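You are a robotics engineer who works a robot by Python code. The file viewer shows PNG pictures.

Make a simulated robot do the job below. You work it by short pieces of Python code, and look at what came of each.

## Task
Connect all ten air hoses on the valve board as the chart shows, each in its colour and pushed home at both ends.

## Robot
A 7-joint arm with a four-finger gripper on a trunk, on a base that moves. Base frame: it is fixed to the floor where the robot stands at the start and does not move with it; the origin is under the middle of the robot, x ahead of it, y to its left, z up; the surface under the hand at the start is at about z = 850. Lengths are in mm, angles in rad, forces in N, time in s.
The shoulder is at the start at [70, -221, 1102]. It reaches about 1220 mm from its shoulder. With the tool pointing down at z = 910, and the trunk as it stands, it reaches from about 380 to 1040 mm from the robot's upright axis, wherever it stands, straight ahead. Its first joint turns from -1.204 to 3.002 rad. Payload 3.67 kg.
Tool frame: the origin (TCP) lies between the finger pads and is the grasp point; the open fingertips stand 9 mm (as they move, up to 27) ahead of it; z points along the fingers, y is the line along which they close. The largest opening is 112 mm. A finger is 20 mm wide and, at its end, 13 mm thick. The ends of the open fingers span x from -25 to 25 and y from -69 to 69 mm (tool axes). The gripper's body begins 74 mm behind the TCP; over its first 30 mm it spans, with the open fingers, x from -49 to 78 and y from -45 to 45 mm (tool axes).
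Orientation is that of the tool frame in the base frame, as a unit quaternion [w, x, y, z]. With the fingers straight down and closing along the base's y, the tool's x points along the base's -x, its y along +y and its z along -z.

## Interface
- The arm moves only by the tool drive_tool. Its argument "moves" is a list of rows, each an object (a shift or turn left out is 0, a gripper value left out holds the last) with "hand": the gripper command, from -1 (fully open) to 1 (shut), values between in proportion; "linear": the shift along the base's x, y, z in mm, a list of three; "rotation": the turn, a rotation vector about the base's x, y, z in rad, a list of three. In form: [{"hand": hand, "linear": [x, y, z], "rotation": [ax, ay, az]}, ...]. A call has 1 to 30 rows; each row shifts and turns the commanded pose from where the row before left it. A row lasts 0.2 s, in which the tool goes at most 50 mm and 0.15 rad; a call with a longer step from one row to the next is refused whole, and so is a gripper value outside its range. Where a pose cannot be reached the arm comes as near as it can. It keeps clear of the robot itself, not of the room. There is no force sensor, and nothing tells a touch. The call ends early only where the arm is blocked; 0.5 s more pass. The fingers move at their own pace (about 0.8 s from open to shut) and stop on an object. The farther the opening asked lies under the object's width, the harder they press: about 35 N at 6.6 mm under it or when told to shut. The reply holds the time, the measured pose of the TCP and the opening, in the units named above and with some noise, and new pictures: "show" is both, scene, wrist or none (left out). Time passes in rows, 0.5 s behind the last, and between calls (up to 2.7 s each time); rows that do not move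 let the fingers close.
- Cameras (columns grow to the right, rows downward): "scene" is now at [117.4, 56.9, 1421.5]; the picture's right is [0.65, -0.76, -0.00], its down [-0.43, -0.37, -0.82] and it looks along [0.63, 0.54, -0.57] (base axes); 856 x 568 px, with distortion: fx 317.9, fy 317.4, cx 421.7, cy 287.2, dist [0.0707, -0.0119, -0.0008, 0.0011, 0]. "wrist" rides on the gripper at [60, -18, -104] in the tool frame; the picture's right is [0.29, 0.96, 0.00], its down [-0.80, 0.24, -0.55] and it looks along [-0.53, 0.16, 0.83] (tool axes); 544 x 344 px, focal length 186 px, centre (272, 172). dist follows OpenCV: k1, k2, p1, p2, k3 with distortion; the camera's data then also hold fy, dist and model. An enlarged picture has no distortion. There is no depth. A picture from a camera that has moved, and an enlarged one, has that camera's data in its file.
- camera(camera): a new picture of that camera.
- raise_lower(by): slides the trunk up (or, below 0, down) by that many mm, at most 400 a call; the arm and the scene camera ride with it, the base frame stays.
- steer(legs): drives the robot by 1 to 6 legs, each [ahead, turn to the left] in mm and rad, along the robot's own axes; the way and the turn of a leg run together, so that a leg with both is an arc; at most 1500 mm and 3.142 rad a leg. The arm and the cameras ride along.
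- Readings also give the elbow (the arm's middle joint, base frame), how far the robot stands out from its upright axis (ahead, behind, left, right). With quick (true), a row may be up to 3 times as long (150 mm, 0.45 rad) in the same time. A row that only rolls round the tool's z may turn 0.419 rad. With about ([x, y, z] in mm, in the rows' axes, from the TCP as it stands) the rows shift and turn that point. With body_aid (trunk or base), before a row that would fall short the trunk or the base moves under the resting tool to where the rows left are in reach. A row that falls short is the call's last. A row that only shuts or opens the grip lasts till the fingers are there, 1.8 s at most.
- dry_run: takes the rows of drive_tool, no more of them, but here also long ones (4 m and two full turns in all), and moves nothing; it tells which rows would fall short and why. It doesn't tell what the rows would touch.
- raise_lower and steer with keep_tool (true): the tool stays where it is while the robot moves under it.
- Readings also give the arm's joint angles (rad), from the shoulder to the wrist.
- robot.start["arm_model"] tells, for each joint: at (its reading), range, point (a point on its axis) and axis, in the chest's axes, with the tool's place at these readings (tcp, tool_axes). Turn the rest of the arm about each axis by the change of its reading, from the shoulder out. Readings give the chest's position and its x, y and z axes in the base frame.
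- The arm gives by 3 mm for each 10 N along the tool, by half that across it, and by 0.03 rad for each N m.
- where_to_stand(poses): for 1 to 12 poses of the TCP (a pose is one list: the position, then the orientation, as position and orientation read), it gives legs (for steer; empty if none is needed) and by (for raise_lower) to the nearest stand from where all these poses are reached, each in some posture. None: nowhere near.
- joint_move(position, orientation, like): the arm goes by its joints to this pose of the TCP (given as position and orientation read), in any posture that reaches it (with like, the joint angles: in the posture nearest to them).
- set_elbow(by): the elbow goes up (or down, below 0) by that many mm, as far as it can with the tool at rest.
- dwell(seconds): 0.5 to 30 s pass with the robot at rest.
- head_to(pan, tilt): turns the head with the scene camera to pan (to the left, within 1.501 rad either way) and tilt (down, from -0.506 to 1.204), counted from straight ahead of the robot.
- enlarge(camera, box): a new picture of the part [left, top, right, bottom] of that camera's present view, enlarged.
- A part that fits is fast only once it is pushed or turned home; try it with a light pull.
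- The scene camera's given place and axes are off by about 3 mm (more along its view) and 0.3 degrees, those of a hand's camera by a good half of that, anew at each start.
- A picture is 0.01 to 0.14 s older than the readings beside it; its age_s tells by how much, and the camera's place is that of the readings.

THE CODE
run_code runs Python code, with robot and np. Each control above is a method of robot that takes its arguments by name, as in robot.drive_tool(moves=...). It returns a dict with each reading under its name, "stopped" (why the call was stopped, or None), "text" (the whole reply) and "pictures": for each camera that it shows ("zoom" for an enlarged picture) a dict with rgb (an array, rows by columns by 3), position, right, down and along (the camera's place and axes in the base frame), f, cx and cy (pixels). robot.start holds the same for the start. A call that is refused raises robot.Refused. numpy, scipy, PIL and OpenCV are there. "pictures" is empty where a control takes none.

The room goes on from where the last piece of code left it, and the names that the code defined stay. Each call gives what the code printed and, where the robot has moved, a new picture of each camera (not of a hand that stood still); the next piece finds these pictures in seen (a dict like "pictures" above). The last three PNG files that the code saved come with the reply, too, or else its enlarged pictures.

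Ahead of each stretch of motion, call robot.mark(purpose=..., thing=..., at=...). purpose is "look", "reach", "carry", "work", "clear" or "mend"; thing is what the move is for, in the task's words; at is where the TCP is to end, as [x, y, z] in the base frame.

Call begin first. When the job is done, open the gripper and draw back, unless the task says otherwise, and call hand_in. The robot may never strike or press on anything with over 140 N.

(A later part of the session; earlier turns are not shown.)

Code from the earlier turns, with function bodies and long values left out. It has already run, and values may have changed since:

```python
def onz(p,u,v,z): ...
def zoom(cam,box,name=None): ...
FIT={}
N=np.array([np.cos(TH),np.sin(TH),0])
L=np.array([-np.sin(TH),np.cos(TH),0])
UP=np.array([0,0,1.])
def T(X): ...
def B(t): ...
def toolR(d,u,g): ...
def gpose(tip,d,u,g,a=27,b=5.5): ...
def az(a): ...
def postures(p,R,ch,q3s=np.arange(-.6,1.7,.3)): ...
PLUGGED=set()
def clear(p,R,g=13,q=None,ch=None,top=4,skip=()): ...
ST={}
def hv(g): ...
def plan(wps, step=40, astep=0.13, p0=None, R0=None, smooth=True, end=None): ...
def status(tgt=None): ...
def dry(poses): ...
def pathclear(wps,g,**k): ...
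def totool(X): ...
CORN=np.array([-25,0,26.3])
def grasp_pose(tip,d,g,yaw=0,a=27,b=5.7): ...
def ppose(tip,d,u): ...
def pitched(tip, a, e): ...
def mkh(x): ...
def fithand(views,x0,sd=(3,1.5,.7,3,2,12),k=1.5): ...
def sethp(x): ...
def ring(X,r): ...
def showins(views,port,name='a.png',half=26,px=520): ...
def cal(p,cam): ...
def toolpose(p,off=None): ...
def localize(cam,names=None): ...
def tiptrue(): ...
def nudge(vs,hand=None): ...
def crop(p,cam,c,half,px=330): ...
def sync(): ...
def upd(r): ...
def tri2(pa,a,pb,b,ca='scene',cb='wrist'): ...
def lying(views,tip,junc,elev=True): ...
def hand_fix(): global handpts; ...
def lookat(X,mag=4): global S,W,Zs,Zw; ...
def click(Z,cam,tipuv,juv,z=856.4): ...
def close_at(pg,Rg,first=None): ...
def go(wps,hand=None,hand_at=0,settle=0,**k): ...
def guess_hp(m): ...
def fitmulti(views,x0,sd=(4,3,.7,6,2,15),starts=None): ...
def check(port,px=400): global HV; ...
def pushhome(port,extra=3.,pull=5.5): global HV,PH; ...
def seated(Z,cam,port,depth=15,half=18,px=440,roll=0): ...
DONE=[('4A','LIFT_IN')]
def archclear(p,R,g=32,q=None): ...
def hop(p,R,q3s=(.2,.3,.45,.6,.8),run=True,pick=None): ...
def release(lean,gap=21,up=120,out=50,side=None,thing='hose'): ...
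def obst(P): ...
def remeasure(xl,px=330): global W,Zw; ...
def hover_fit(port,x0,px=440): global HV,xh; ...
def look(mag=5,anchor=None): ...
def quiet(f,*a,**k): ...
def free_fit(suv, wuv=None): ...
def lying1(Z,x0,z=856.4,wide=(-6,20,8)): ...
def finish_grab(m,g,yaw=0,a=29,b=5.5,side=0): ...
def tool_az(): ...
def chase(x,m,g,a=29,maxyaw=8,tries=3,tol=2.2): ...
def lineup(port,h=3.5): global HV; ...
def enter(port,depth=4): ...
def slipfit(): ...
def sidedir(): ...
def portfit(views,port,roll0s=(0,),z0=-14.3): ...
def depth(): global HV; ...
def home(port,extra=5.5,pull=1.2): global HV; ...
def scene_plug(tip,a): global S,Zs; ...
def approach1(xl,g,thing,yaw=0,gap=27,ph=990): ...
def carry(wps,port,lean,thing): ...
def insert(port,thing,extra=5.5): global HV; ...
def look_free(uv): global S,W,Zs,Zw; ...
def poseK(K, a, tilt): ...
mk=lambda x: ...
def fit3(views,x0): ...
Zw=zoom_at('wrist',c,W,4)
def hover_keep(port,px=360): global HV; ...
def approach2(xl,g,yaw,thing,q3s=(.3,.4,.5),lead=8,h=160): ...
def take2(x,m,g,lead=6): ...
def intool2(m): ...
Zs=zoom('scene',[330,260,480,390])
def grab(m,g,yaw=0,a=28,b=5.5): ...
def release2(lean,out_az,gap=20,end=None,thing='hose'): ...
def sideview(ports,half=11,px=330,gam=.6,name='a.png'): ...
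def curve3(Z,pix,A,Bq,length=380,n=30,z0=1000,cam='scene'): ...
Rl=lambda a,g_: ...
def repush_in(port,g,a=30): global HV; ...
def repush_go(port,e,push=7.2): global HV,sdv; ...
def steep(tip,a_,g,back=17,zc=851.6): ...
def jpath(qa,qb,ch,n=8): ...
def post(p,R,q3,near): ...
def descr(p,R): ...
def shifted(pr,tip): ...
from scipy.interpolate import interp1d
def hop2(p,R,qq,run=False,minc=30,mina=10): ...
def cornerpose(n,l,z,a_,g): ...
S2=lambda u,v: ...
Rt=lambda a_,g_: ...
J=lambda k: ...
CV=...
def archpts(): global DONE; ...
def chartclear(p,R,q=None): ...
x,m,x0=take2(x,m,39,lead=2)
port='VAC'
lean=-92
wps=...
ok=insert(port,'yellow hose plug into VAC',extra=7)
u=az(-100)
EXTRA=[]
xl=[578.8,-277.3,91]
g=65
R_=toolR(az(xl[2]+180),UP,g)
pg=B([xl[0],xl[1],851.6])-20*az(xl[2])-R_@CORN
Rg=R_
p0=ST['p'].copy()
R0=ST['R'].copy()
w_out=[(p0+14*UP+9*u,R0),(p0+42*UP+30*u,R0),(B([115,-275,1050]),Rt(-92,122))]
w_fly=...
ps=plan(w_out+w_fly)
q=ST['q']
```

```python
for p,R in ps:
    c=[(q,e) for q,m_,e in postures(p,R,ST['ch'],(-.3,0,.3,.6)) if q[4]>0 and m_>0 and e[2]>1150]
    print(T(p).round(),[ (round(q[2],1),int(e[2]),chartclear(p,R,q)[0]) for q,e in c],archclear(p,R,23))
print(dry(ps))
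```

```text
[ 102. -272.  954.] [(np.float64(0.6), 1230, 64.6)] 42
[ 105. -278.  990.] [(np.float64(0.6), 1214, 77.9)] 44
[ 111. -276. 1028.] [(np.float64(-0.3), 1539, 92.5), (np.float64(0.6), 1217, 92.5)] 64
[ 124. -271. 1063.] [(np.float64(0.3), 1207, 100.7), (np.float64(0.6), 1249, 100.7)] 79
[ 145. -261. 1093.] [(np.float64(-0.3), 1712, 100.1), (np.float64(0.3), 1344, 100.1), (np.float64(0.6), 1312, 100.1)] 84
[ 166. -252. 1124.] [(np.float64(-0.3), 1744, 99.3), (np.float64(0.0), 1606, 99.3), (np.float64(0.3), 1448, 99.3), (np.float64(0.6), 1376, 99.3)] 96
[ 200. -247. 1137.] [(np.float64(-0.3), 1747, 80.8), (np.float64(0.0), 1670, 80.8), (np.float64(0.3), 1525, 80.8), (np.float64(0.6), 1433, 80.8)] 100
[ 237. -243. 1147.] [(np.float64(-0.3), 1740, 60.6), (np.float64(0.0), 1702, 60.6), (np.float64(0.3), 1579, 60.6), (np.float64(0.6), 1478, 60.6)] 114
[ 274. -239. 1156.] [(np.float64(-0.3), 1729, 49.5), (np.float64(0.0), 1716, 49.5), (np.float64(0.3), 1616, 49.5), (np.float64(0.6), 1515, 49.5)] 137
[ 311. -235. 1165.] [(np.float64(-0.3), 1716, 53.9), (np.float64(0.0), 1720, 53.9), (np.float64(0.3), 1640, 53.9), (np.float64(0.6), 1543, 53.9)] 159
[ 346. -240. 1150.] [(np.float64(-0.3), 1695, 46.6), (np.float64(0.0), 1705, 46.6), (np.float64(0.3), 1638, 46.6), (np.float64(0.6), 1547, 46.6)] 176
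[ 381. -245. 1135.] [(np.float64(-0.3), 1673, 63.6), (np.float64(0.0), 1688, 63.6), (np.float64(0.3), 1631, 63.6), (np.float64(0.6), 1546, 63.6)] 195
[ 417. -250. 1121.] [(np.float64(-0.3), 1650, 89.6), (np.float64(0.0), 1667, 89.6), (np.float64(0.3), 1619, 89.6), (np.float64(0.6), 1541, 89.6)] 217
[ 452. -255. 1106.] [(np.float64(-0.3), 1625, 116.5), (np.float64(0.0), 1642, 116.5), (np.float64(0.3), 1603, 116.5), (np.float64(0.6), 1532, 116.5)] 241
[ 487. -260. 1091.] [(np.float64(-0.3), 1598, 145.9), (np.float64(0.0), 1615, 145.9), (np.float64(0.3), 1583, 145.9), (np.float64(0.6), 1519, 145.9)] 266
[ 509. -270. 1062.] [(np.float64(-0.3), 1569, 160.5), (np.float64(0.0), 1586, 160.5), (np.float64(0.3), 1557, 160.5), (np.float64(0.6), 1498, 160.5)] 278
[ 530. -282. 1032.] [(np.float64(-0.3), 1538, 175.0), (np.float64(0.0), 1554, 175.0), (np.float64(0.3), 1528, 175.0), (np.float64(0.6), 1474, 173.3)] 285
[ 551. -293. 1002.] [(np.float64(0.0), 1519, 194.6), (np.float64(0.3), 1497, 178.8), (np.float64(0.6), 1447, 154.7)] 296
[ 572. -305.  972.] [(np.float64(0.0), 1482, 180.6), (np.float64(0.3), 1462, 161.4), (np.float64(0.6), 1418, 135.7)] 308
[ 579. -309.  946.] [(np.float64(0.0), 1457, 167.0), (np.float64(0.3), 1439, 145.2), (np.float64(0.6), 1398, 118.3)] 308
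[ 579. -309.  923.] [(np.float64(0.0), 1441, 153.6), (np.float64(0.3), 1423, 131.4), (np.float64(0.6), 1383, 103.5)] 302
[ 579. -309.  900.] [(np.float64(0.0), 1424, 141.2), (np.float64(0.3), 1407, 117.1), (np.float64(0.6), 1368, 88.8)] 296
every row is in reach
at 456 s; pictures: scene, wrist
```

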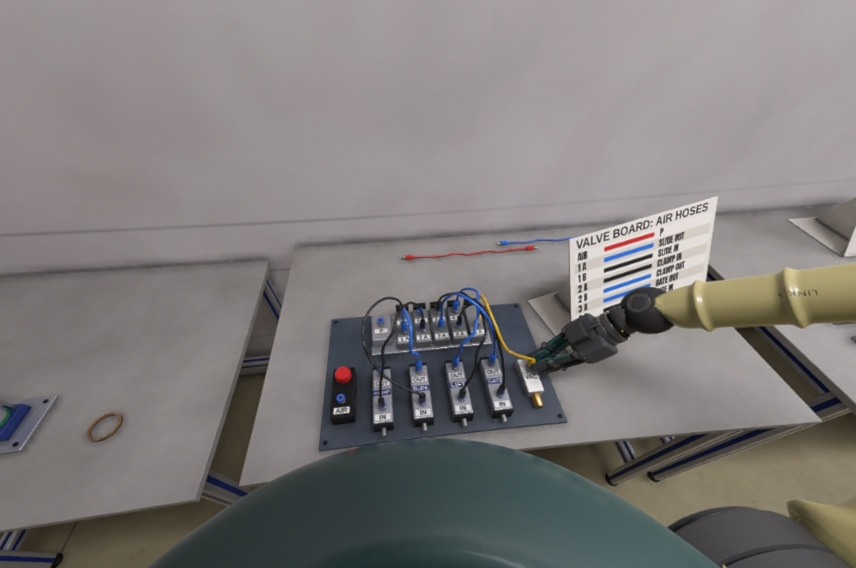

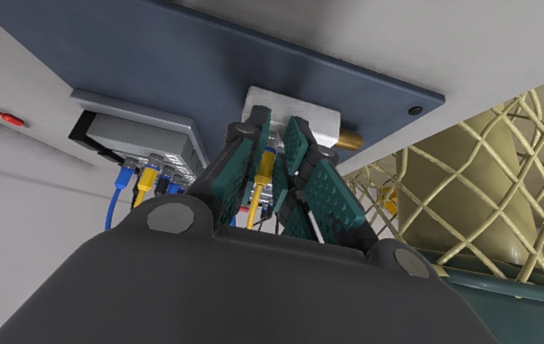

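```python
robot.mark(purpose='clear',thing='yellow hose at VAC',at=w_out[-1][0].tolist())
r=robot.drive_tool(moves=[{'hand':hv(23)}]);upd(r);go(w_out);sideview(['VAC'],name='c.png')
robot.mark(purpose='reach',thing='last blue hose behind the chart, near plug',at=pg.tolist())
go(w_fly,settle=1);x,m=remeasure(xl,400)
print(totool(m[0]-20*m[1])-CORN)
```

```text
t=457.5 T=[ 115.5 -275.8 1050.7] gap=22.8 q=[ 2.96  0.94 -0.29  2.34  2.58  0.6   1.61] elb=[-193. -571. 1566.] stopped=None err=[ 0.49 -0.79  0.65] rot=[-0.25 -0.12 -0.12]
VAC dist 259 elev 51.0
t=461.6 T=[ 579.7 -307.1  902.5] gap=22.8 q=[1.92 0.16 0.14 1.17 2.3  0.88 2.03] elb=[ 217. -232. 1423.] stopped=None err=[0.39 1.76 2.5 ] rot=[ 0.07 -0.14 -0.27]
lying [ 581.22 -279.38   89.35   -3.12] 57.7
ahead 16.1 side -1.1 corner z 868.1
[-1.4  -1.23 12.27]
at 462 s; pictures: scene, wrist, c.png, a.png
```

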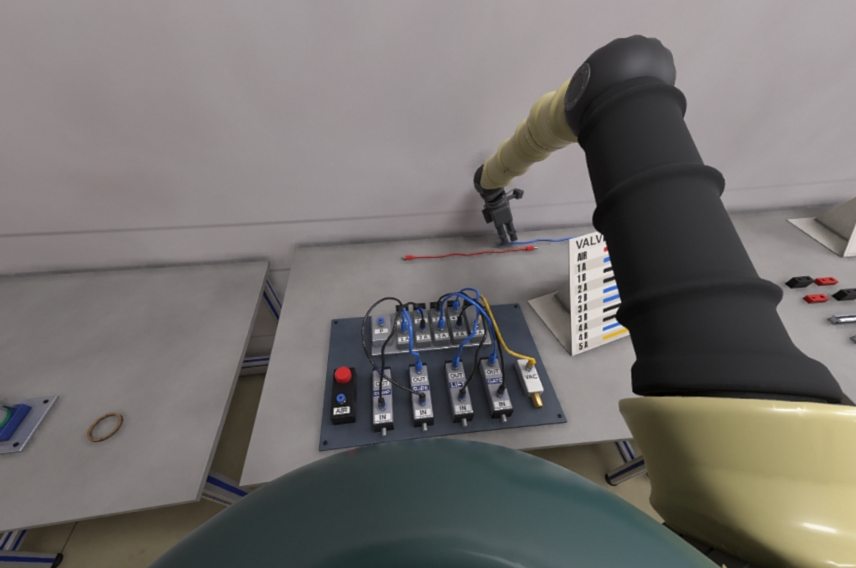

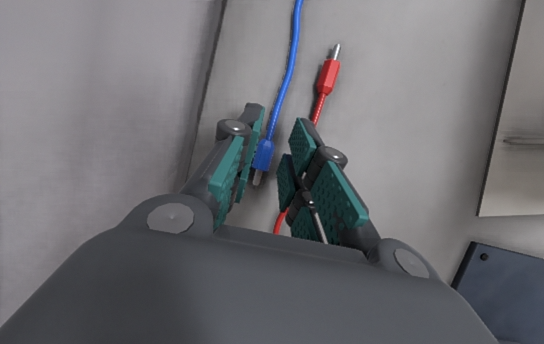

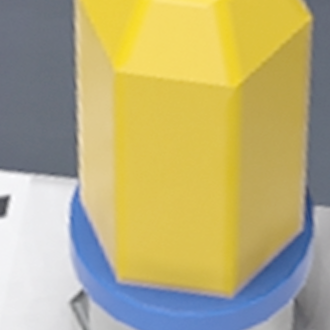

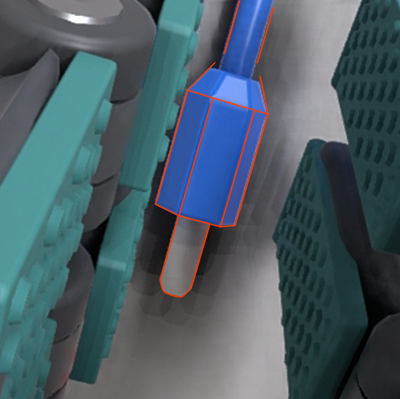

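```python
R_=toolR(az(x[2]+180),UP,g);pg=B([x[0],x[1],851.6])-20*az(x[2])-R_@CORN;Rg=R_
go([(pg,Rg,10)],settle=1)
r=robot.drive_tool(moves=[{'hand':1}]);upd(r);status();print((ST['p']+ST['R']@CORN)[2])
if 13<ST['gap']<16:
    d1=B([587,-150,0])-B([x[0],x[1],0]);d2=B([584,235,0])-B([x[0],x[1],0]);p0=ST['p'].copy();R0=ST['R'].copy()
    wps=[(p0+10*UP+15*L,R0,15),(p0+d1+13*UP,R0,40),(p0+d2-45*L+11*UP,R0,45),(p0+d2+0*UP,R0,22)]
    robot.mark(purpose='carry',thing='last blue hose, drawn out from behind the chart',at=wps[-1][0].tolist())
    ps=plan(wps);print([(q.round(2).tolist(),e.round().tolist(),archclear(*ps[-1],15,q)) for q,m_,e in postures(*ps[-1],ST['ch'],(.1,.5)) if q[4]>0]);t=dry(ps);print(t)
    if 'every row' in t: go(wps,settle=1)
```

```text
t=462.3 T=[ 581.4 -310.7  885.3] gap=22.4 q=[1.89 0.17 0.14 1.14 2.31 0.9  2.03] elb=[ 223. -234. 1407.] stopped=None err=[ 0.59  0.2  -0.72] rot=[0.27 0.3  0.36]
t=462.9 T=[ 580.9 -310.8  885.5] gap=15.1 q=[1.89 0.17 0.14 1.14 2.31 0.89 2.03] elb=[ 222. -231. 1406.] stopped=None
851.1172785784149
[([1.62, -0.47, 0.1, 0.51, 2.67, 1.35, 2.2], [191.0, 87.0, 1268.0], 92), ([1.59, -0.37, 0.5, 0.51, 2.24, 1.42, 2.29], [206.0, 53.0, 1258.0], 78)]
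every row is in reach
t=466.2 T=[583.6 204.6 886.1] gap=15.1 q=[ 1.58 -0.37  0.52  0.5   2.22  1.43  2.29] elb=[ 207.   51. 1251.] stopped=None err=[-0.04  1.02  0.64] rot=[ 0.05  0.09 -0.01]
at 466 s; pictures: scene, wrist
```

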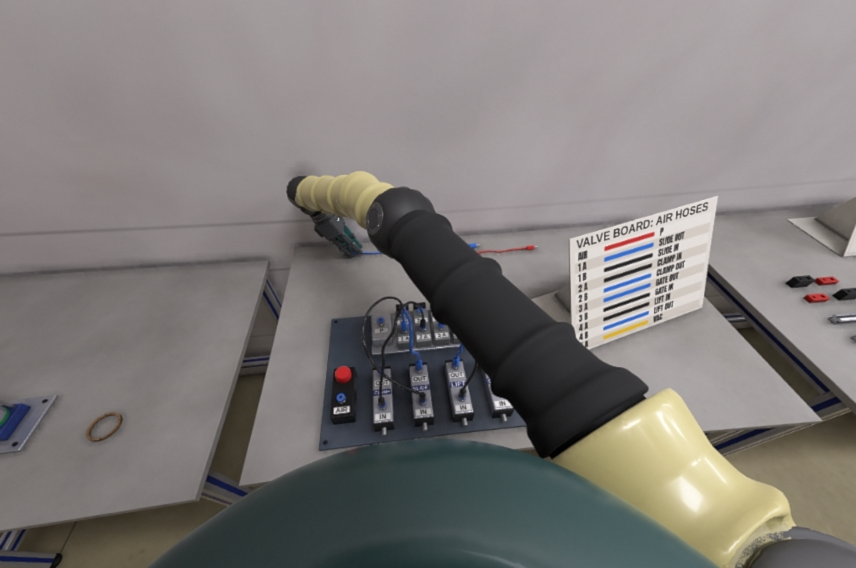

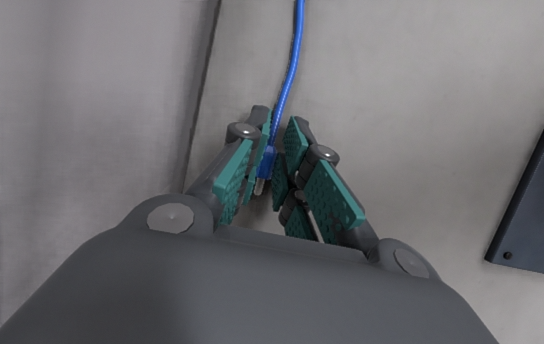

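```python
S=robot.camera(camera='scene')['pictures']['scene'];X=T(onz(cal(S,'scene'),481,246,856.5));print(X)
xl=scene_plug((X[0],X[1]),-90);g=21
pg,Rg=grasp_pose(B([xl[0],xl[1],856.5]),az(xl[2]),g,0,a=29,b=5.3)
p0=ST['p'].copy();R0=ST['R'].copy()
w_out=[(p0+28*UP-4*L,R0)];wps=[(B([575,120,950]),Rt(-90,55)),(pg+62*UP+70*L-8*N,Rt(xl[2],32)),(pg+40*UP+8*L,Rt(xl[2],24)),(pg+14*UP,Rg,24)]
ps=plan(w_out+wps);print(dry(ps));print([(T(p-221.5*R[:,2]).round().tolist(),min(archclear(p,R,23,q) for q,m_,e in postures(p,R,ST['ch'],(.2,.6)))) for p,R in ps[::2]])
```

```text
[ 569.2  -226.12  856.5 ]
scene plug (array([ 575.29, -223.84,  -93.91]), np.float64(73.48714359985806))
every row is in reach
[([584.0, 288.0, 1117.0], 109), ([575.0, 248.0, 1131.0], 150), ([577.0, 195.0, 1112.0], 155), ([580.0, 139.0, 1090.0], 160), ([583.0, 80.0, 1064.0], 160), ([592.0, 30.0, 1008.0], 125)]
at 466 s; pictures: scene, wrist, b.png
```

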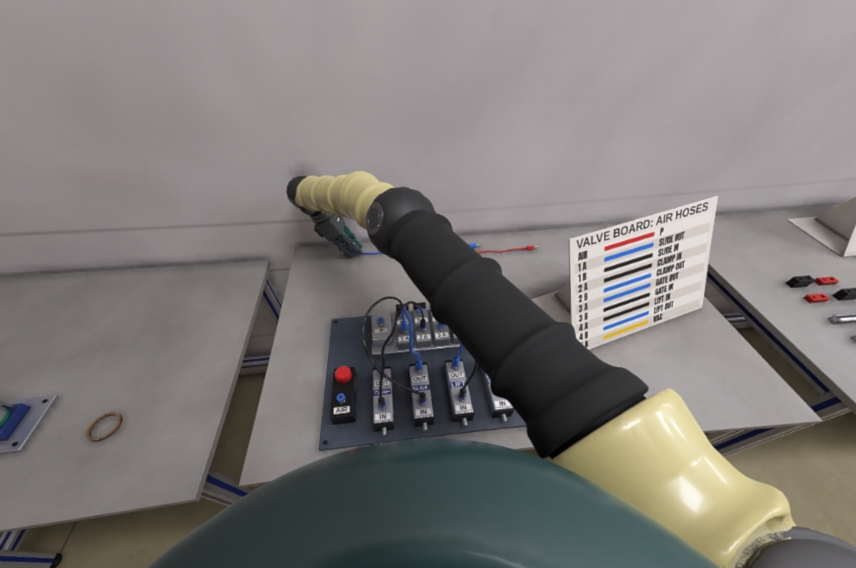

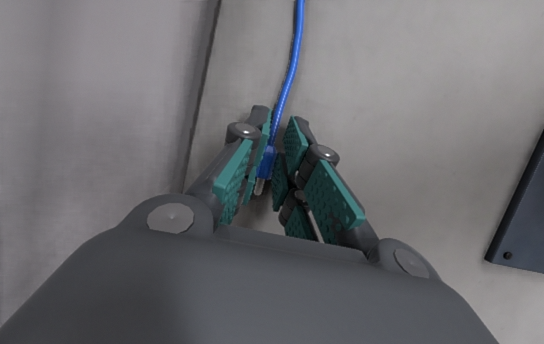

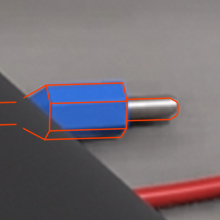

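```python
W=robot.camera(camera='wrist')['pictures']['wrist'];print('table edge',T(onz(cal(W,'wrist'),205,80,850)))
pg,Rg=grasp_pose(B([xl[0],xl[1],856.5]),az(-91),g,3,a=29,b=5.3)
wps=[(B([572,120,950]),Rt(-88,55)),(pg+62*UP+70*L-8*N,Rt(-87,32)),(pg+40*UP+8*L,Rt(-88,24)),(pg+14*UP,Rg,24)]
robot.mark(purpose='clear',thing='last blue hose, set down for a new grip',at=w_out[0][0].tolist())
r=robot.drive_tool(moves=[{'hand':hv(23)},{'linear':(28*UP-4*L).tolist()}]);upd(r)
robot.mark(purpose='reach',thing='right plug of the last blue hose',at=pg.tolist())
go(wps,settle=1);x,m=remeasure(xl,400);print(intool2(m))
```

```text
table edge [641.43 161.76 850.  ]
t=470.1 T=[ 571.2 -178.   898.1] gap=22.6 q=[ 1.72 -0.18  0.1   1.02  1.87  1.44  2.46] elb=[ 236.  -54. 1318.] stopped=None err=[-4.03  1.21  0.09] rot=[-0.14 -0.26 -0.39]
lying [ 579.11 -223.36  -92.31    0.71] 21.7
ahead 29.3 side -8.3 corner z 865.3
{'tip': [29.8, -6.4], 'front': [14.9, -7.5], 'rear': [-6.1, -8.9], 'junc': [-12.0, -9.4]}
at 470 s; pictures: scene, wrist, a.png
```

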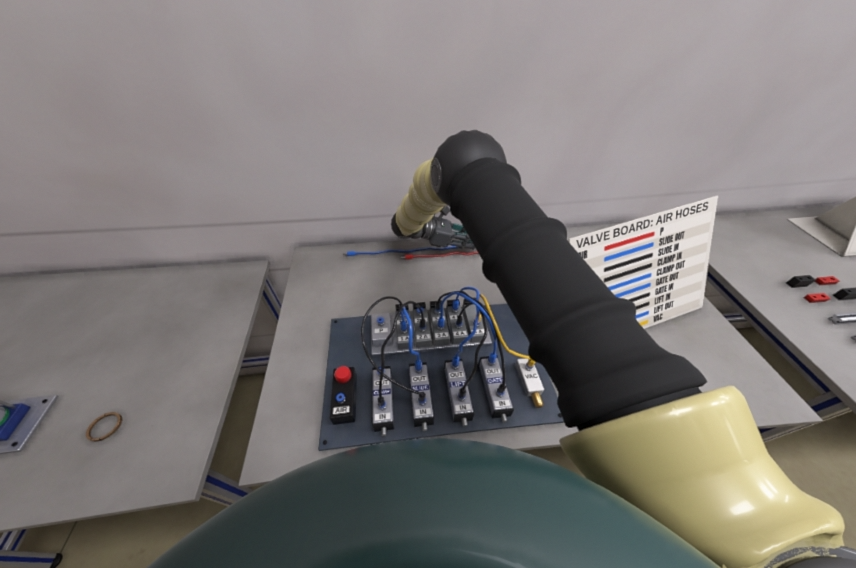

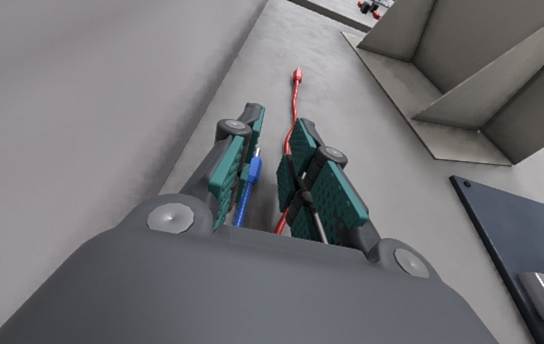

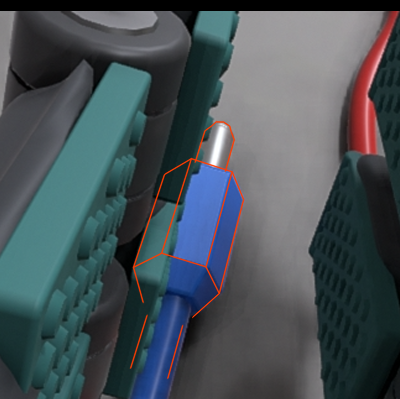

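```python
pg,Rg=grasp_pose(m[0],m[1],g,3,a=28.5,b=5.4)
go([(pg+13*UP,Rg,10),(pg+6*UP,Rg,8)],settle=1);x,m=remeasure(x,400);print(intool2(m))
x0=grab(m,g,np.clip(tool_az()-x[2],-4,4),a=28.5,b=5.4);print(np.array(x0))
port='2B'
for lean in (-20,-30,-38):
    p,R=ppose(FIT[port]-15*UP,-UP,az(lean));print(lean,clear(p,R,15,top=3),clear(p,R,20,top=1),archclear(p,R,15))
```

```text
t=470.9 T=[ 579.7 -178.6  889.3] gap=22.6 q=[ 1.68 -0.18  0.1   0.95  1.88  1.46  2.42] elb=[ 238.  -57. 1296.] stopped=None err=[-0.4   0.67 -0.5 ] rot=[-0.2   0.24  0.03]
lying [ 577.98 -223.09  -91.04    4.16] 47.5
ahead 28.8 side 1.3 corner z 856.6
{'tip': [28.7, 2.1], 'front': [13.7, 1.6], 'rear': [-7.3, 1.0], 'junc': [-13.2, 0.8]}
t=471.8 T=[ 579.4 -179.1  884.8] gap=22.6 q=[ 1.68 -0.17  0.1   0.95  1.88  1.45  2.44] elb=[ 237.  -58. 1295.] stopped=None err=[ 1.06 -0.09  1.06] rot=[ 0.25 -0.32  0.25]
corner z 852.0
t=472.5 T=[ 578.4 -179.6  884.3] gap=15.2 q=[ 1.68 -0.17  0.1   0.96  1.87  1.45  2.44] elb=[ 238.  -60. 1299.] stopped=None err=[ 0.12 -0.64  0.53] rot=[ 0.34 -0.34  0.09]
corner z 851.4
[28.04  3.96  0.   21.35  0.    0.  ]
-20 [(4.0, 'Bf', 'sol'), (8.4, 'A', '2B'), (13.8, 'A', '3B')] [(3.7, 'Bf', 'sol')] 19
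-30 [(4.0, 'Bf', 'sol'), (8.4, 'A', '2B'), (10.5, 'A', '3B')] [(3.7, 'Bf', 'sol')] 16
-38 [(4.0, 'Bf', 'sol'), (6.9, 'Bf', '3B'), (7.6, 'A', '3B')] [(3.7, 'Bf', 'sol')] 13
at 473 s; pictures: scene, wrist, a.png
```

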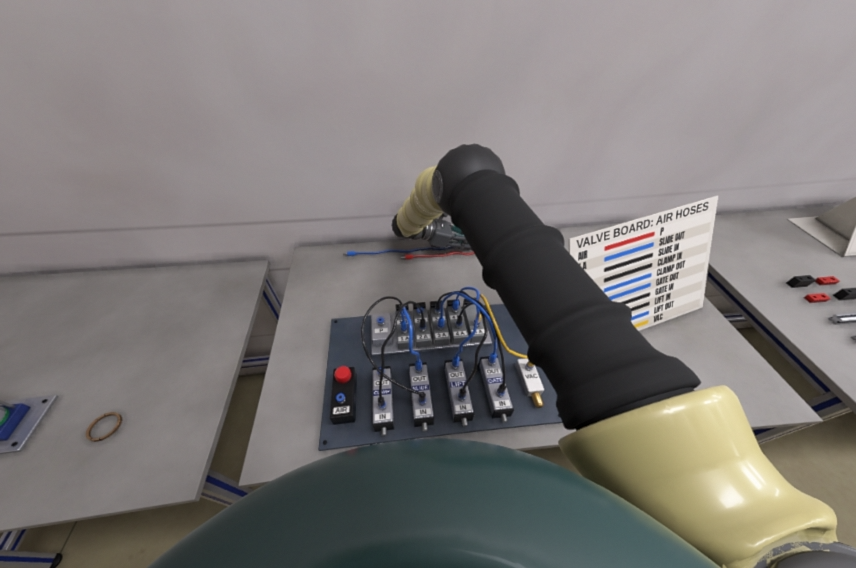

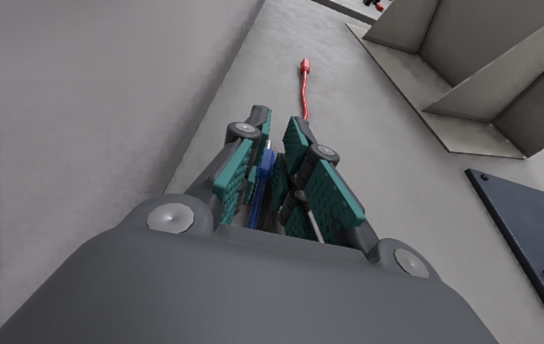

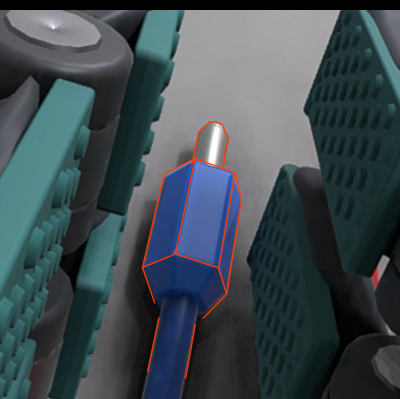

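```python
lean=-30
wps=[pitched(B([572,-218,900]),-89,5)+(22,),pitched(B([485,-152,955]),-80,34),pitched(B([395,-78,975]),-58,62),pitched(B([330,-14,965]),-37,84),ppose(FIT[port]+28*UP+12*N-5*L,-UP,az(lean)),ppose(FIT[port]+13*UP,-UP,az(lean))+(20,)]
if carry(wps,port,lean,'blue hose to 2B'):
    hover_fit(port,x0);Z1=zoom('scene',[295,225,515,385],'b.png')
```

```text
path (10.7, 'Bf', '3B') 18 arch [248, 229, 192, 166, 140, 108, 82, 56, 27]
every row is in reach
t=476.7 T=[306.9  -2.6 975. ] gap=15.2 q=[1.98 0.52 0.83 1.84 2.26 1.01 1.38] elb=[ 161. -387. 1438.] stopped=None err=[ 2.48 -1.68 -0.64] rot=[ 0.12 -0.18  0.18]
  fit [29.68  4.37 -0.13 21.26  2.69  3.87] 107.6
  fit [29.85  4.1  -0.08 22.66  2.04  3.76] 104.4
  fit [29.67  4.34 -0.   21.24  2.15  1.05] 104.1
  fit [29.7   4.35 -0.   21.25  2.12  1.  ] 104.0
tip rel [ 2.6  -3.13 10.07] [-0.02 -0.04 -1.  ]
at 477 s; pictures: scene, wrist, a.png, b.png
```

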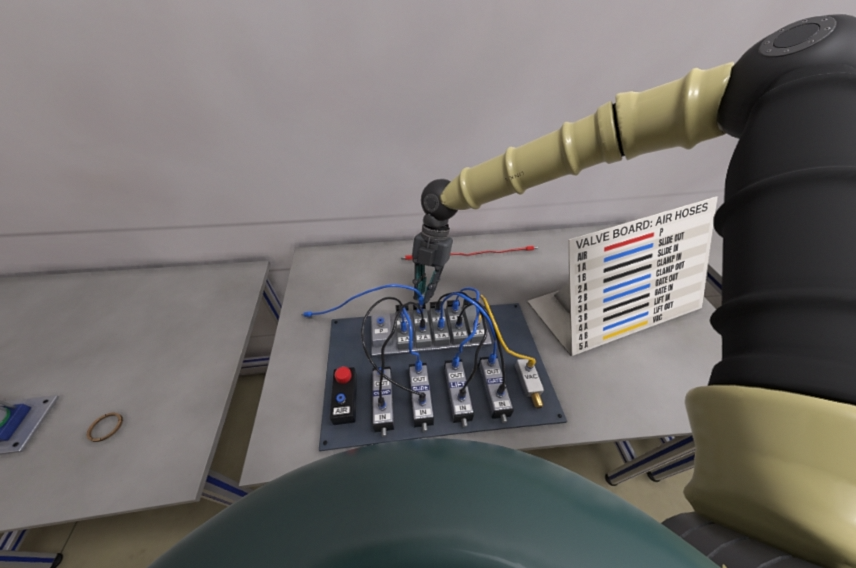

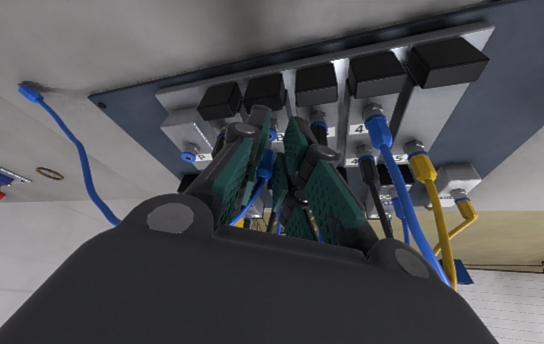

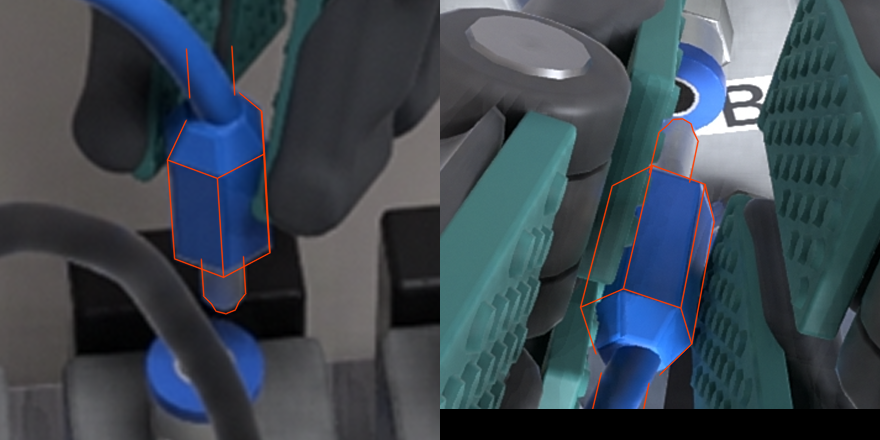

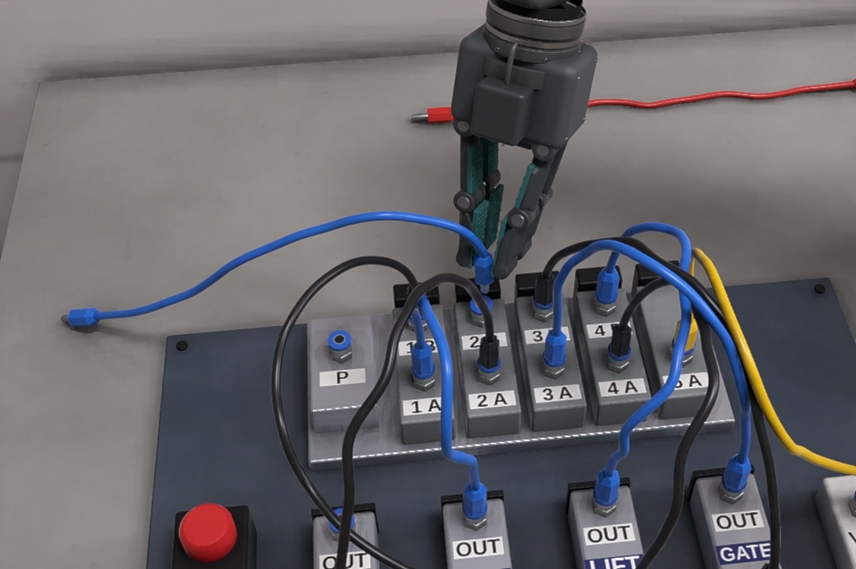

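```python
ok=insert(port,'blue hose plug into 2B',extra=7);print(ok);sideview([port,'3B','4B','5A'],name='b.png')
```

```text
clear [(4.8, 'Bf', 'sol'), (9.5, 'A', '2B'), (9.7, 'A', '3B')]
lined up [-0.44 -0.68  4.62]
entered: tip rel [-0.86  0.22 -3.8 ] slip [-0.21 -0.13 -0.05 -0.89 -0.21 -2.57]
pushed: tip rel [ -0.73   0.13 -15.49] over 6.5
light pull: tip rel [ -0.55   0.06 -15.37] rose 0.12
True
2B dist 160 elev 40.6
3B dist 153 elev 42.9
4B dist 160 elev 40.7
5A dist 213 elev 29.3
at 482 s; pictures: scene, wrist, a.png, b.png
```

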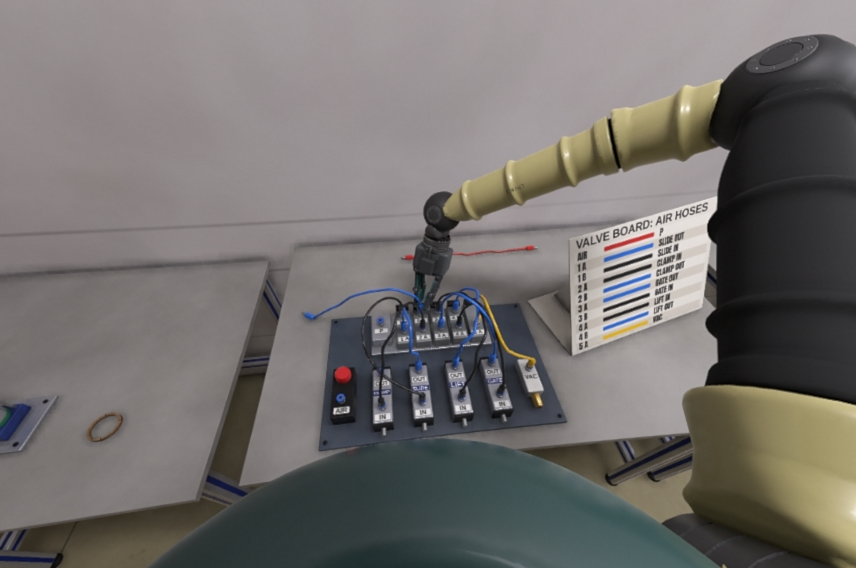

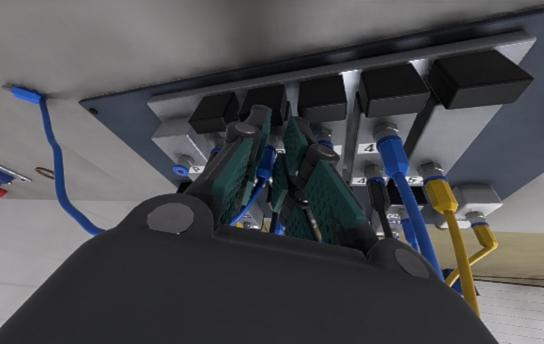

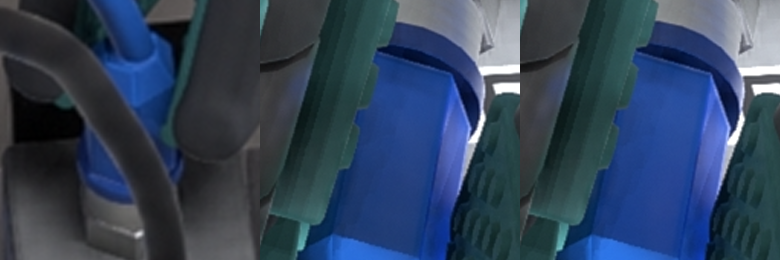

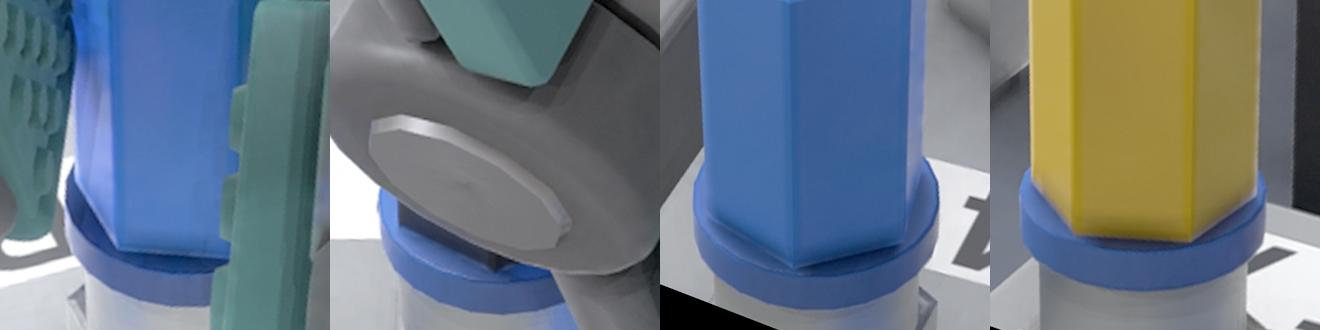

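```python
PLUGGED.add('2B');u=az(-28)
robot.mark(purpose='clear',thing='blue hose in 2B',at=B([410,40,1080]).tolist())
mv=[{'hand':hv(20)},{'linear':(14*UP+7*u).tolist()},{'linear':(24*UP+26*az(-15)).tolist(),'hand':hv(27)},{'linear':(30*UP+38*az(0)).tolist(),'rotation':(.1*UP).tolist()},{'linear':(32*UP+36*az(35)).tolist(),'rotation':(.145*UP).tolist()},{'linear':(28*UP+38*az(70)).tolist(),'rotation':(.145*UP).tolist()}]
r=robot.drive_tool(moves=mv);upd(r);status();look_free((310,317))
```

```text
t=484.3 T=[ 416.8   47.6 1076.5] gap=26.9 q=[1.95 0.36 0.99 1.48 2.34 1.37 0.93] elb=[ 192. -312. 1446.] stopped=None
[335.82 310.61 857.  ]
at 484 s; pictures: scene, wrist, a.png
```

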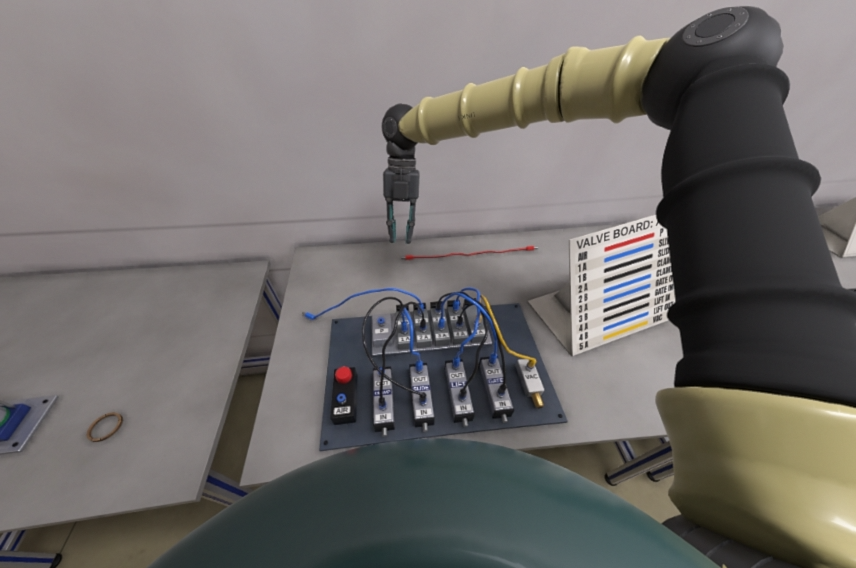

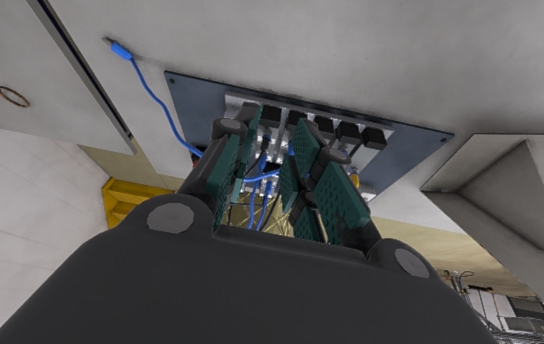

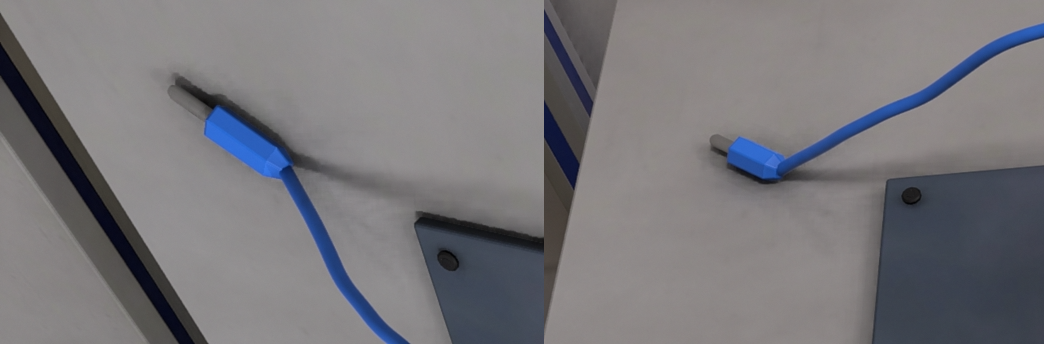

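```python
xf=free_fit([(712,140),(782,173)],[(170,90),(288,170)]);xl=[xf[0],xf[1],xf[3]]
sc=np.array([(810,153),(850,128),(890,108),(925,96),(970,66),(1010,40)],float);wr=np.array([(288,172),(305,205),(322,240),(340,280),(365,312),(400,342)],float)
wd=interp1d(np.arange(len(wr)),wr,axis=0)(np.linspace(0,len(wr)-1,120))
for s in sc:
    rs=[tri2(Zs,(s[0]-544+200,s[1]+110),Zw,tuple(w)) for w in wd];X,e=min(rs,key=lambda t:t[1]);print(s,T(X).round(),e)
for g in (35,39):
    for yaw in (0,6,12):
        pg,Rg=grasp_pose(B([xl[0],xl[1],856.5]),az(xl[2]),g,yaw,a=29,b=5.3)
        print(g,yaw,T(pg-221.5*Rg[:,2]).round(),clear(pg,Rg,27,top=1,skip=('table',)),[(q.round(2).tolist(),round(m_,2),archclear(pg,Rg,28,q)) for q,m_,e in postures(pg,Rg,ST['ch'],(.3,.5)) if q[4]>0])
for g in (33,39):
  for lean in (45,60,75,90):
    p,R=gpose(FIT['CLAMP_OUT']-15*UP,-UP,az(lean),g,28.5,4);print(g,lean,clear(p,R,15,top=3),archclear(p,R,15))
```

```text
[355.18 335.28 856.81] 0.8 [332.99 301.18 855.73] 0.8
plug [355.81 335.38 857.29  56.46   0.24   1.82] 119.8
[810. 153.] [325. 282. 878.] 0.0
[850. 128.] [318. 258. 903.] 0.1
[890. 108.] [315. 238. 918.] 0.0
[925.  96.] [316. 224. 925.] 2.9
[970.  66.] [326. 209. 936.] 8.8
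[1010.   40.] [334. 195. 945.] 14.0
35 0 [ 236.  154. 1014.] [(25.3, 'knuck', 'board')] [([2.09, -0.43, 0.3, 1.88, 2.63, -0.79, 0.03], np.float64(-0.03), -13), ([1.98, -0.16, 0.5, 1.88, 2.75, -0.65, -0.39], np.float64(0.12), -18)]
35 6 [ 253.  144. 1014.] [(26.4, 'knuck', 'board')] [([2.07, -0.38, 0.3, 1.86, 2.47, -0.77, 0.05], np.float64(0.02), -12), ([1.96, -0.13, 0.5, 1.86, 2.57, -0.59, -0.33], np.float64(0.27), -15)]
35 12 [ 271.  136. 1014.] [(28.0, 'knuck', 'board')] [([2.06, -0.34, 0.3, 1.83, 2.3, -0.74, 0.09], np.float64(0.06), -7), ([1.95, -0.1, 0.5, 1.83, 2.37, -0.54, -0.24], np.float64(0.3), -9)]
39 0 [ 242.  164. 1027.] [(28.3, 'knuck', 'board')] [([2.12, -0.45, 0.3, 1.87, 2.61, -0.71, 0.09], np.float64(-0.05), -3), ([2.0, -0.19, 0.5, 1.87, 2.79, -0.57, -0.39], np.float64(0.07), -3)]
39 6 [ 258.  154. 1027.] [(29.6, 'knuck', 'board')] [([2.1, -0.41, 0.3, 1.85, 2.45, -0.69, 0.11], np.float64(-0.01), -2), ([1.99, -0.16, 0.5, 1.85, 2.61, -0.51, -0.32], np.float64(0.25), -2)]
39 12 [ 275.  147. 1027.] [(31.2, 'knuck', 'board')] [([2.08, -0.37, 0.3, 1.82, 2.28, -0.67, 0.15], np.float64(0.03), 3), ([1.98, -0.13, 0.5, 1.82, 2.39, -0.46, -0.22], np.float64(0.27), 3)]
33 45 [(5.8, 'A', 'CLAMP_OUT'), (10.9, 'Bf', 'cyl'), (13.6, 'Bf', 'CLAMP_OUT')] 7
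33 60 [(5.8, 'A', 'CLAMP_OUT'), (9.7, 'Bf', 'button'), (11.0, 'Bf', 'cyl')] 4
33 75 [(5.8, 'A', 'CLAMP_OUT'), (9.4, 'Bf', 'button'), (11.2, 'Bf', 'cyl')] 13
33 90 [(5.8, 'A', 'CLAMP_OUT'), (11.9, 'Bf', 'button'), (13.1, 'Bf', 'cyl')] 21
39 45 [(4.2, 'A', 'CLAMP_OUT'), (6.6, 'Bf', 'cyl'), (10.5, 'knuck', 'button')] 7
39 60 [(4.2, 'A', 'CLAMP_OUT'), (6.7, 'knuck', 'button'), (6.8, 'Bf', 'cyl')] 15
39 75 [(4.2, 'A', 'CLAMP_OUT'), (6.0, 'Bf', 'button'), (6.7, 'knuck', 'button')] 23
39 90 [(4.2, 'A', 'CLAMP_OUT'), (8.3, 'knuck', 'button'), (8.4, 'Bf', 'button')] 30
at 484 s; pictures: b.png
```

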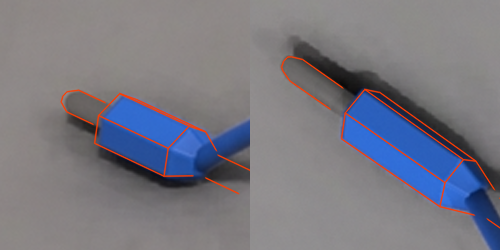

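```python
g=35;yaw=10;d=az(xl[2]+5)
EXTRA=[B(p) for p in [(279,20,985),(285,60,1020),(295,120,1010),(305,180,965),(316,238,918)]]
pg,Rg=grasp_pose(B([xl[0],xl[1],856.5]),az(xl[2]),g,yaw,a=29,b=5.3)
pa=pg+150*UP+35*d;qq=post(pa,Rg,.5,np.array([2.2,-.1,.5,1.9,2.3,-.3,0]))
robot.mark(purpose='reach',thing='free plug of the blue hose from 2B',at=pg.tolist())
if hop2(pa,Rg,qq,run=True):
    wps=[(pg+60*UP+28*d,Rg),(pg+11*UP+16*d,Rg,20)]
    t=dry(plan(wps));print(t)
    if 'every row' in t: go(wps,settle=1);x,m=remeasure(xl,330);print(tool_az(),intool2(m))
```

```text
hop to [ 2.27 -0.21  0.5   1.88  2.28 -0.5   0.15] clear (128.2, 'A', 'table') arch [106, 101, 98, 99, 99, 99, 102, 105, 106, 108, 112, 109, 106, 104, 101] [[415.0, 47.0, 1077.0], [419.0, 112.0, 1055.0], [419.0, 170.0, 1037.0], [414.0, 220.0, 1026.0], [405.0, 262.0, 1020.0], [392.0, 296.0, 1020.0], [375.0, 320.0, 1026.0], [354.0, 335.0, 1037.0]]
t=488.0 T=[ 355.   333.5 1037.6] gap=26.9 q=[ 2.27 -0.21  0.5   1.88  2.29 -0.5   0.14] elb=[ 131.  -24. 1580.] stopped=None err=[ 1.33 -1.89  0.88] rot=[-0.02  0.04 -0.13]
every row is in reach
t=489.8 T=[343.8 320.1 897.6] gap=26.9 q=[ 2.02 -0.22  0.44  1.82  2.39 -0.6  -0.1 ] elb=[ 193.  -23. 1464.] stopped=None err=[-0.76  1.43 -0.16] rot=[0.03 0.14 0.28]
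lying [360.09 339.86  52.13   3.6 ] 52.6
ahead 18.7 side 0.5 corner z 862.0
66.84004036871 {'tip': [17.4, 7.3], 'front': [2.9, 3.5], 'rear': [-17.4, -1.9], 'junc': [-23.2, -3.4]}
at 490 s; pictures: scene, wrist, a.png
```

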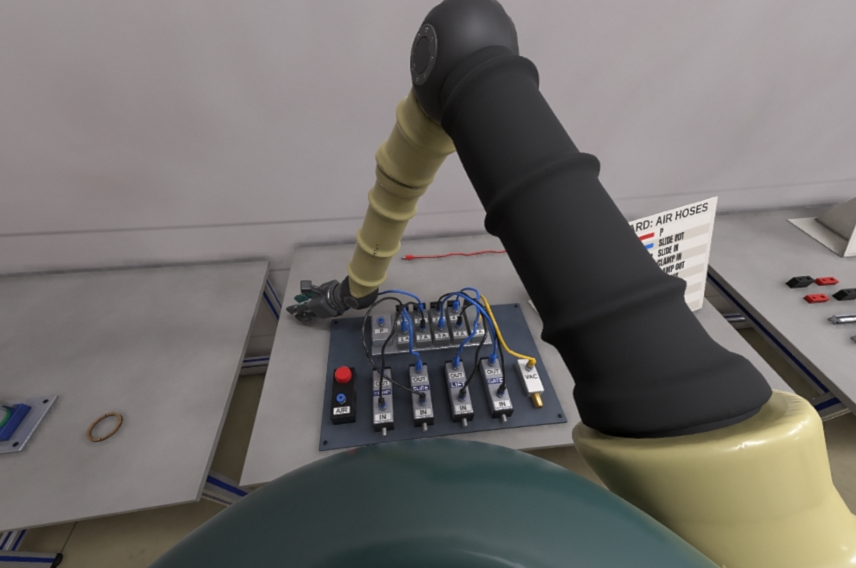

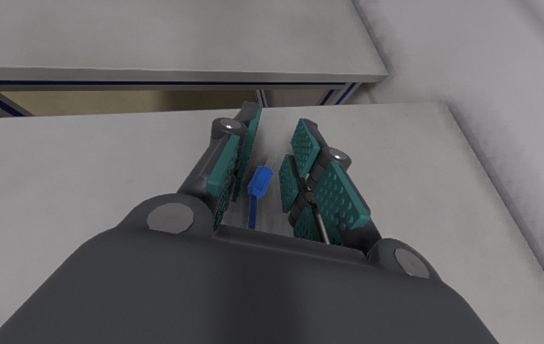

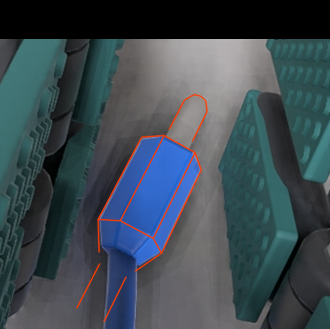

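```python
x,m,x0=take2(x,m,35,lead=2);print(x0)
```

```text
[(30.8, 'knuck', 'board'), (36.7, 'A', 'board')]
t=490.7 T=[339.3 312.2 886.4] gap=26.9 q=[ 2.02 -0.25  0.42  1.85  2.57 -0.66 -0.18] elb=[ 193.   -9. 1462.] stopped=None err=[-0.72 -0.05 -0.37] rot=[ 0.06 -0.11 -0.16]
lying [357.3  338.    53.29   4.02] 48.6
ahead 24.2 side -0.4 corner z 850.8
adjust [-2.56 -3.34  0.07]
t=491.4 T=[338.5 309.6 887.1] gap=15.2 q=[ 2.02 -0.25  0.42  1.86  2.57 -0.67 -0.18] elb=[ 193.   -8. 1466.] stopped=None
corner z 851.6
[26.72  3.84  0.   34.98  0.    0.  ]
[np.float64(26.719342604846627), np.float64(3.8411464328176272), 0, np.float64(34.975436007508314), 0, 0]
at 491 s; pictures: scene, wrist, a.png
```

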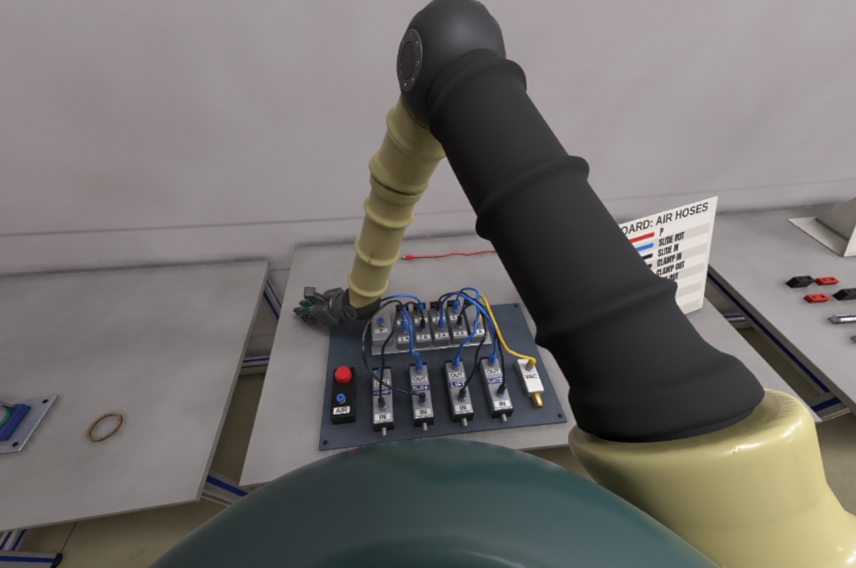

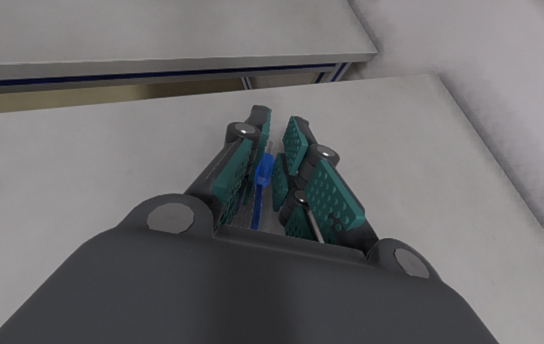

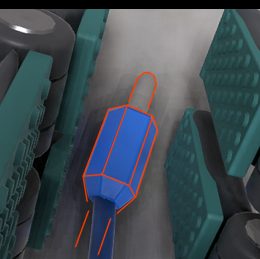

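```python
port='CLAMP_OUT';EXTRA=[]
for lean in (30,38,45,52):
    p,R=ppose(FIT[port]-15.5*UP,-UP,az(lean));print(lean,clear(p,R,15,top=4))
lean=40
w1=pitched(B([352,335,893]),60,4);w2=pitched(B([240,245,965]),50,62)
qa=post(*w1,.45,ST['q']);qb=post(*w2,.55,np.array([2.3,-.2,.55,1.95,2.3,.7,.2]));print(qa,qb)
JP=jpath(qa,qb,ST['ch'],8)
for p,R in JP:print(descr(p,R),archclear(p,R,15))
```

```text
30 [(3.6, 'A', 'CLAMP_OUT'), (8.1, 'Bf', 'cyl'), (13.2, 'Bf', 'CLAMP_OUT'), (18.9, 'A', 'cyl')]
38 [(3.6, 'A', 'CLAMP_OUT'), (7.3, 'Bf', 'cyl'), (13.2, 'Bf', 'CLAMP_OUT'), (17.7, 'Bf', 'air')]
45 [(3.6, 'A', 'CLAMP_OUT'), (7.8, 'Bf', 'cyl'), (12.0, 'knuck', 'button'), (13.2, 'Bf', 'CLAMP_OUT')]
52 [(3.6, 'A', 'CLAMP_OUT'), (9.0, 'knuck', 'button'), (9.1, 'Bf', 'cyl'), (12.7, 'Bf', 'button')]
[ 2.12 -0.25  0.45  1.9   2.6  -0.56 -0.14] [ 2.43 -0.41  0.55  1.78  2.97  0.69 -0.07]
([349.0, 327.0, 889.0], 'head 59 pitch 11  x-az 59') 38
([342.0, 317.0, 888.0], 'head 58 pitch 19  x-az 58') 63
([333.0, 305.0, 892.0], 'head 57 pitch 26  x-az 57') 88
([320.0, 293.0, 899.0], 'head 56 pitch 33  x-az 56') 94
([304.0, 280.0, 910.0], 'head 54 pitch 41  x-az 55') 101
([285.0, 267.0, 924.0], 'head 53 pitch 48  x-az 53') 104
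([264.0, 256.0, 943.0], 'head 52 pitch 55  x-az 52') 112
([240.0, 245.0, 965.0], 'head 50 pitch 62  x-az 50') 101
at 491 s; pictures: none, as the robot has not moved
```

```python
wps=[w1+(20,),pitched(B([318,305,950]),60,26),pitched(B([240,240,965]),54,60),pitched(B([185,175,950]),44,84)+(35,)]
w_end=[ppose(FIT[port]+24*UP+22*az(lean),-UP,az(lean))+(22,),ppose(FIT[port]+13*UP,-UP,az(lean))+(16,)]
print(dry(plan(wps+w_end)),pathclear(wps[1:]+w_end,15))
if carry(wps,port,lean,'blue hose from 2B to CLAMP OUT'): Z1=zoom('scene',[310,260,490,420],'b.png')
```

```text
every row is in reach (15.0, 'A', 'table')
path (14.7, 'A', 'table') 14 arch [-4, 44, 96, 105, 110, 84, 52]
every row is in reach
t=494.8 T=[204.6 194.1 987.5] gap=15.2 q=[ 2.11 -0.14  0.78  1.74  2.48  1.19  0.41] elb=[ 178.  -56. 1521.] stopped=None err=[-0.5  -0.33  0.43] rot=[-0.08  0.08  0.21]
at 495 s; pictures: scene, wrist, b.png
```

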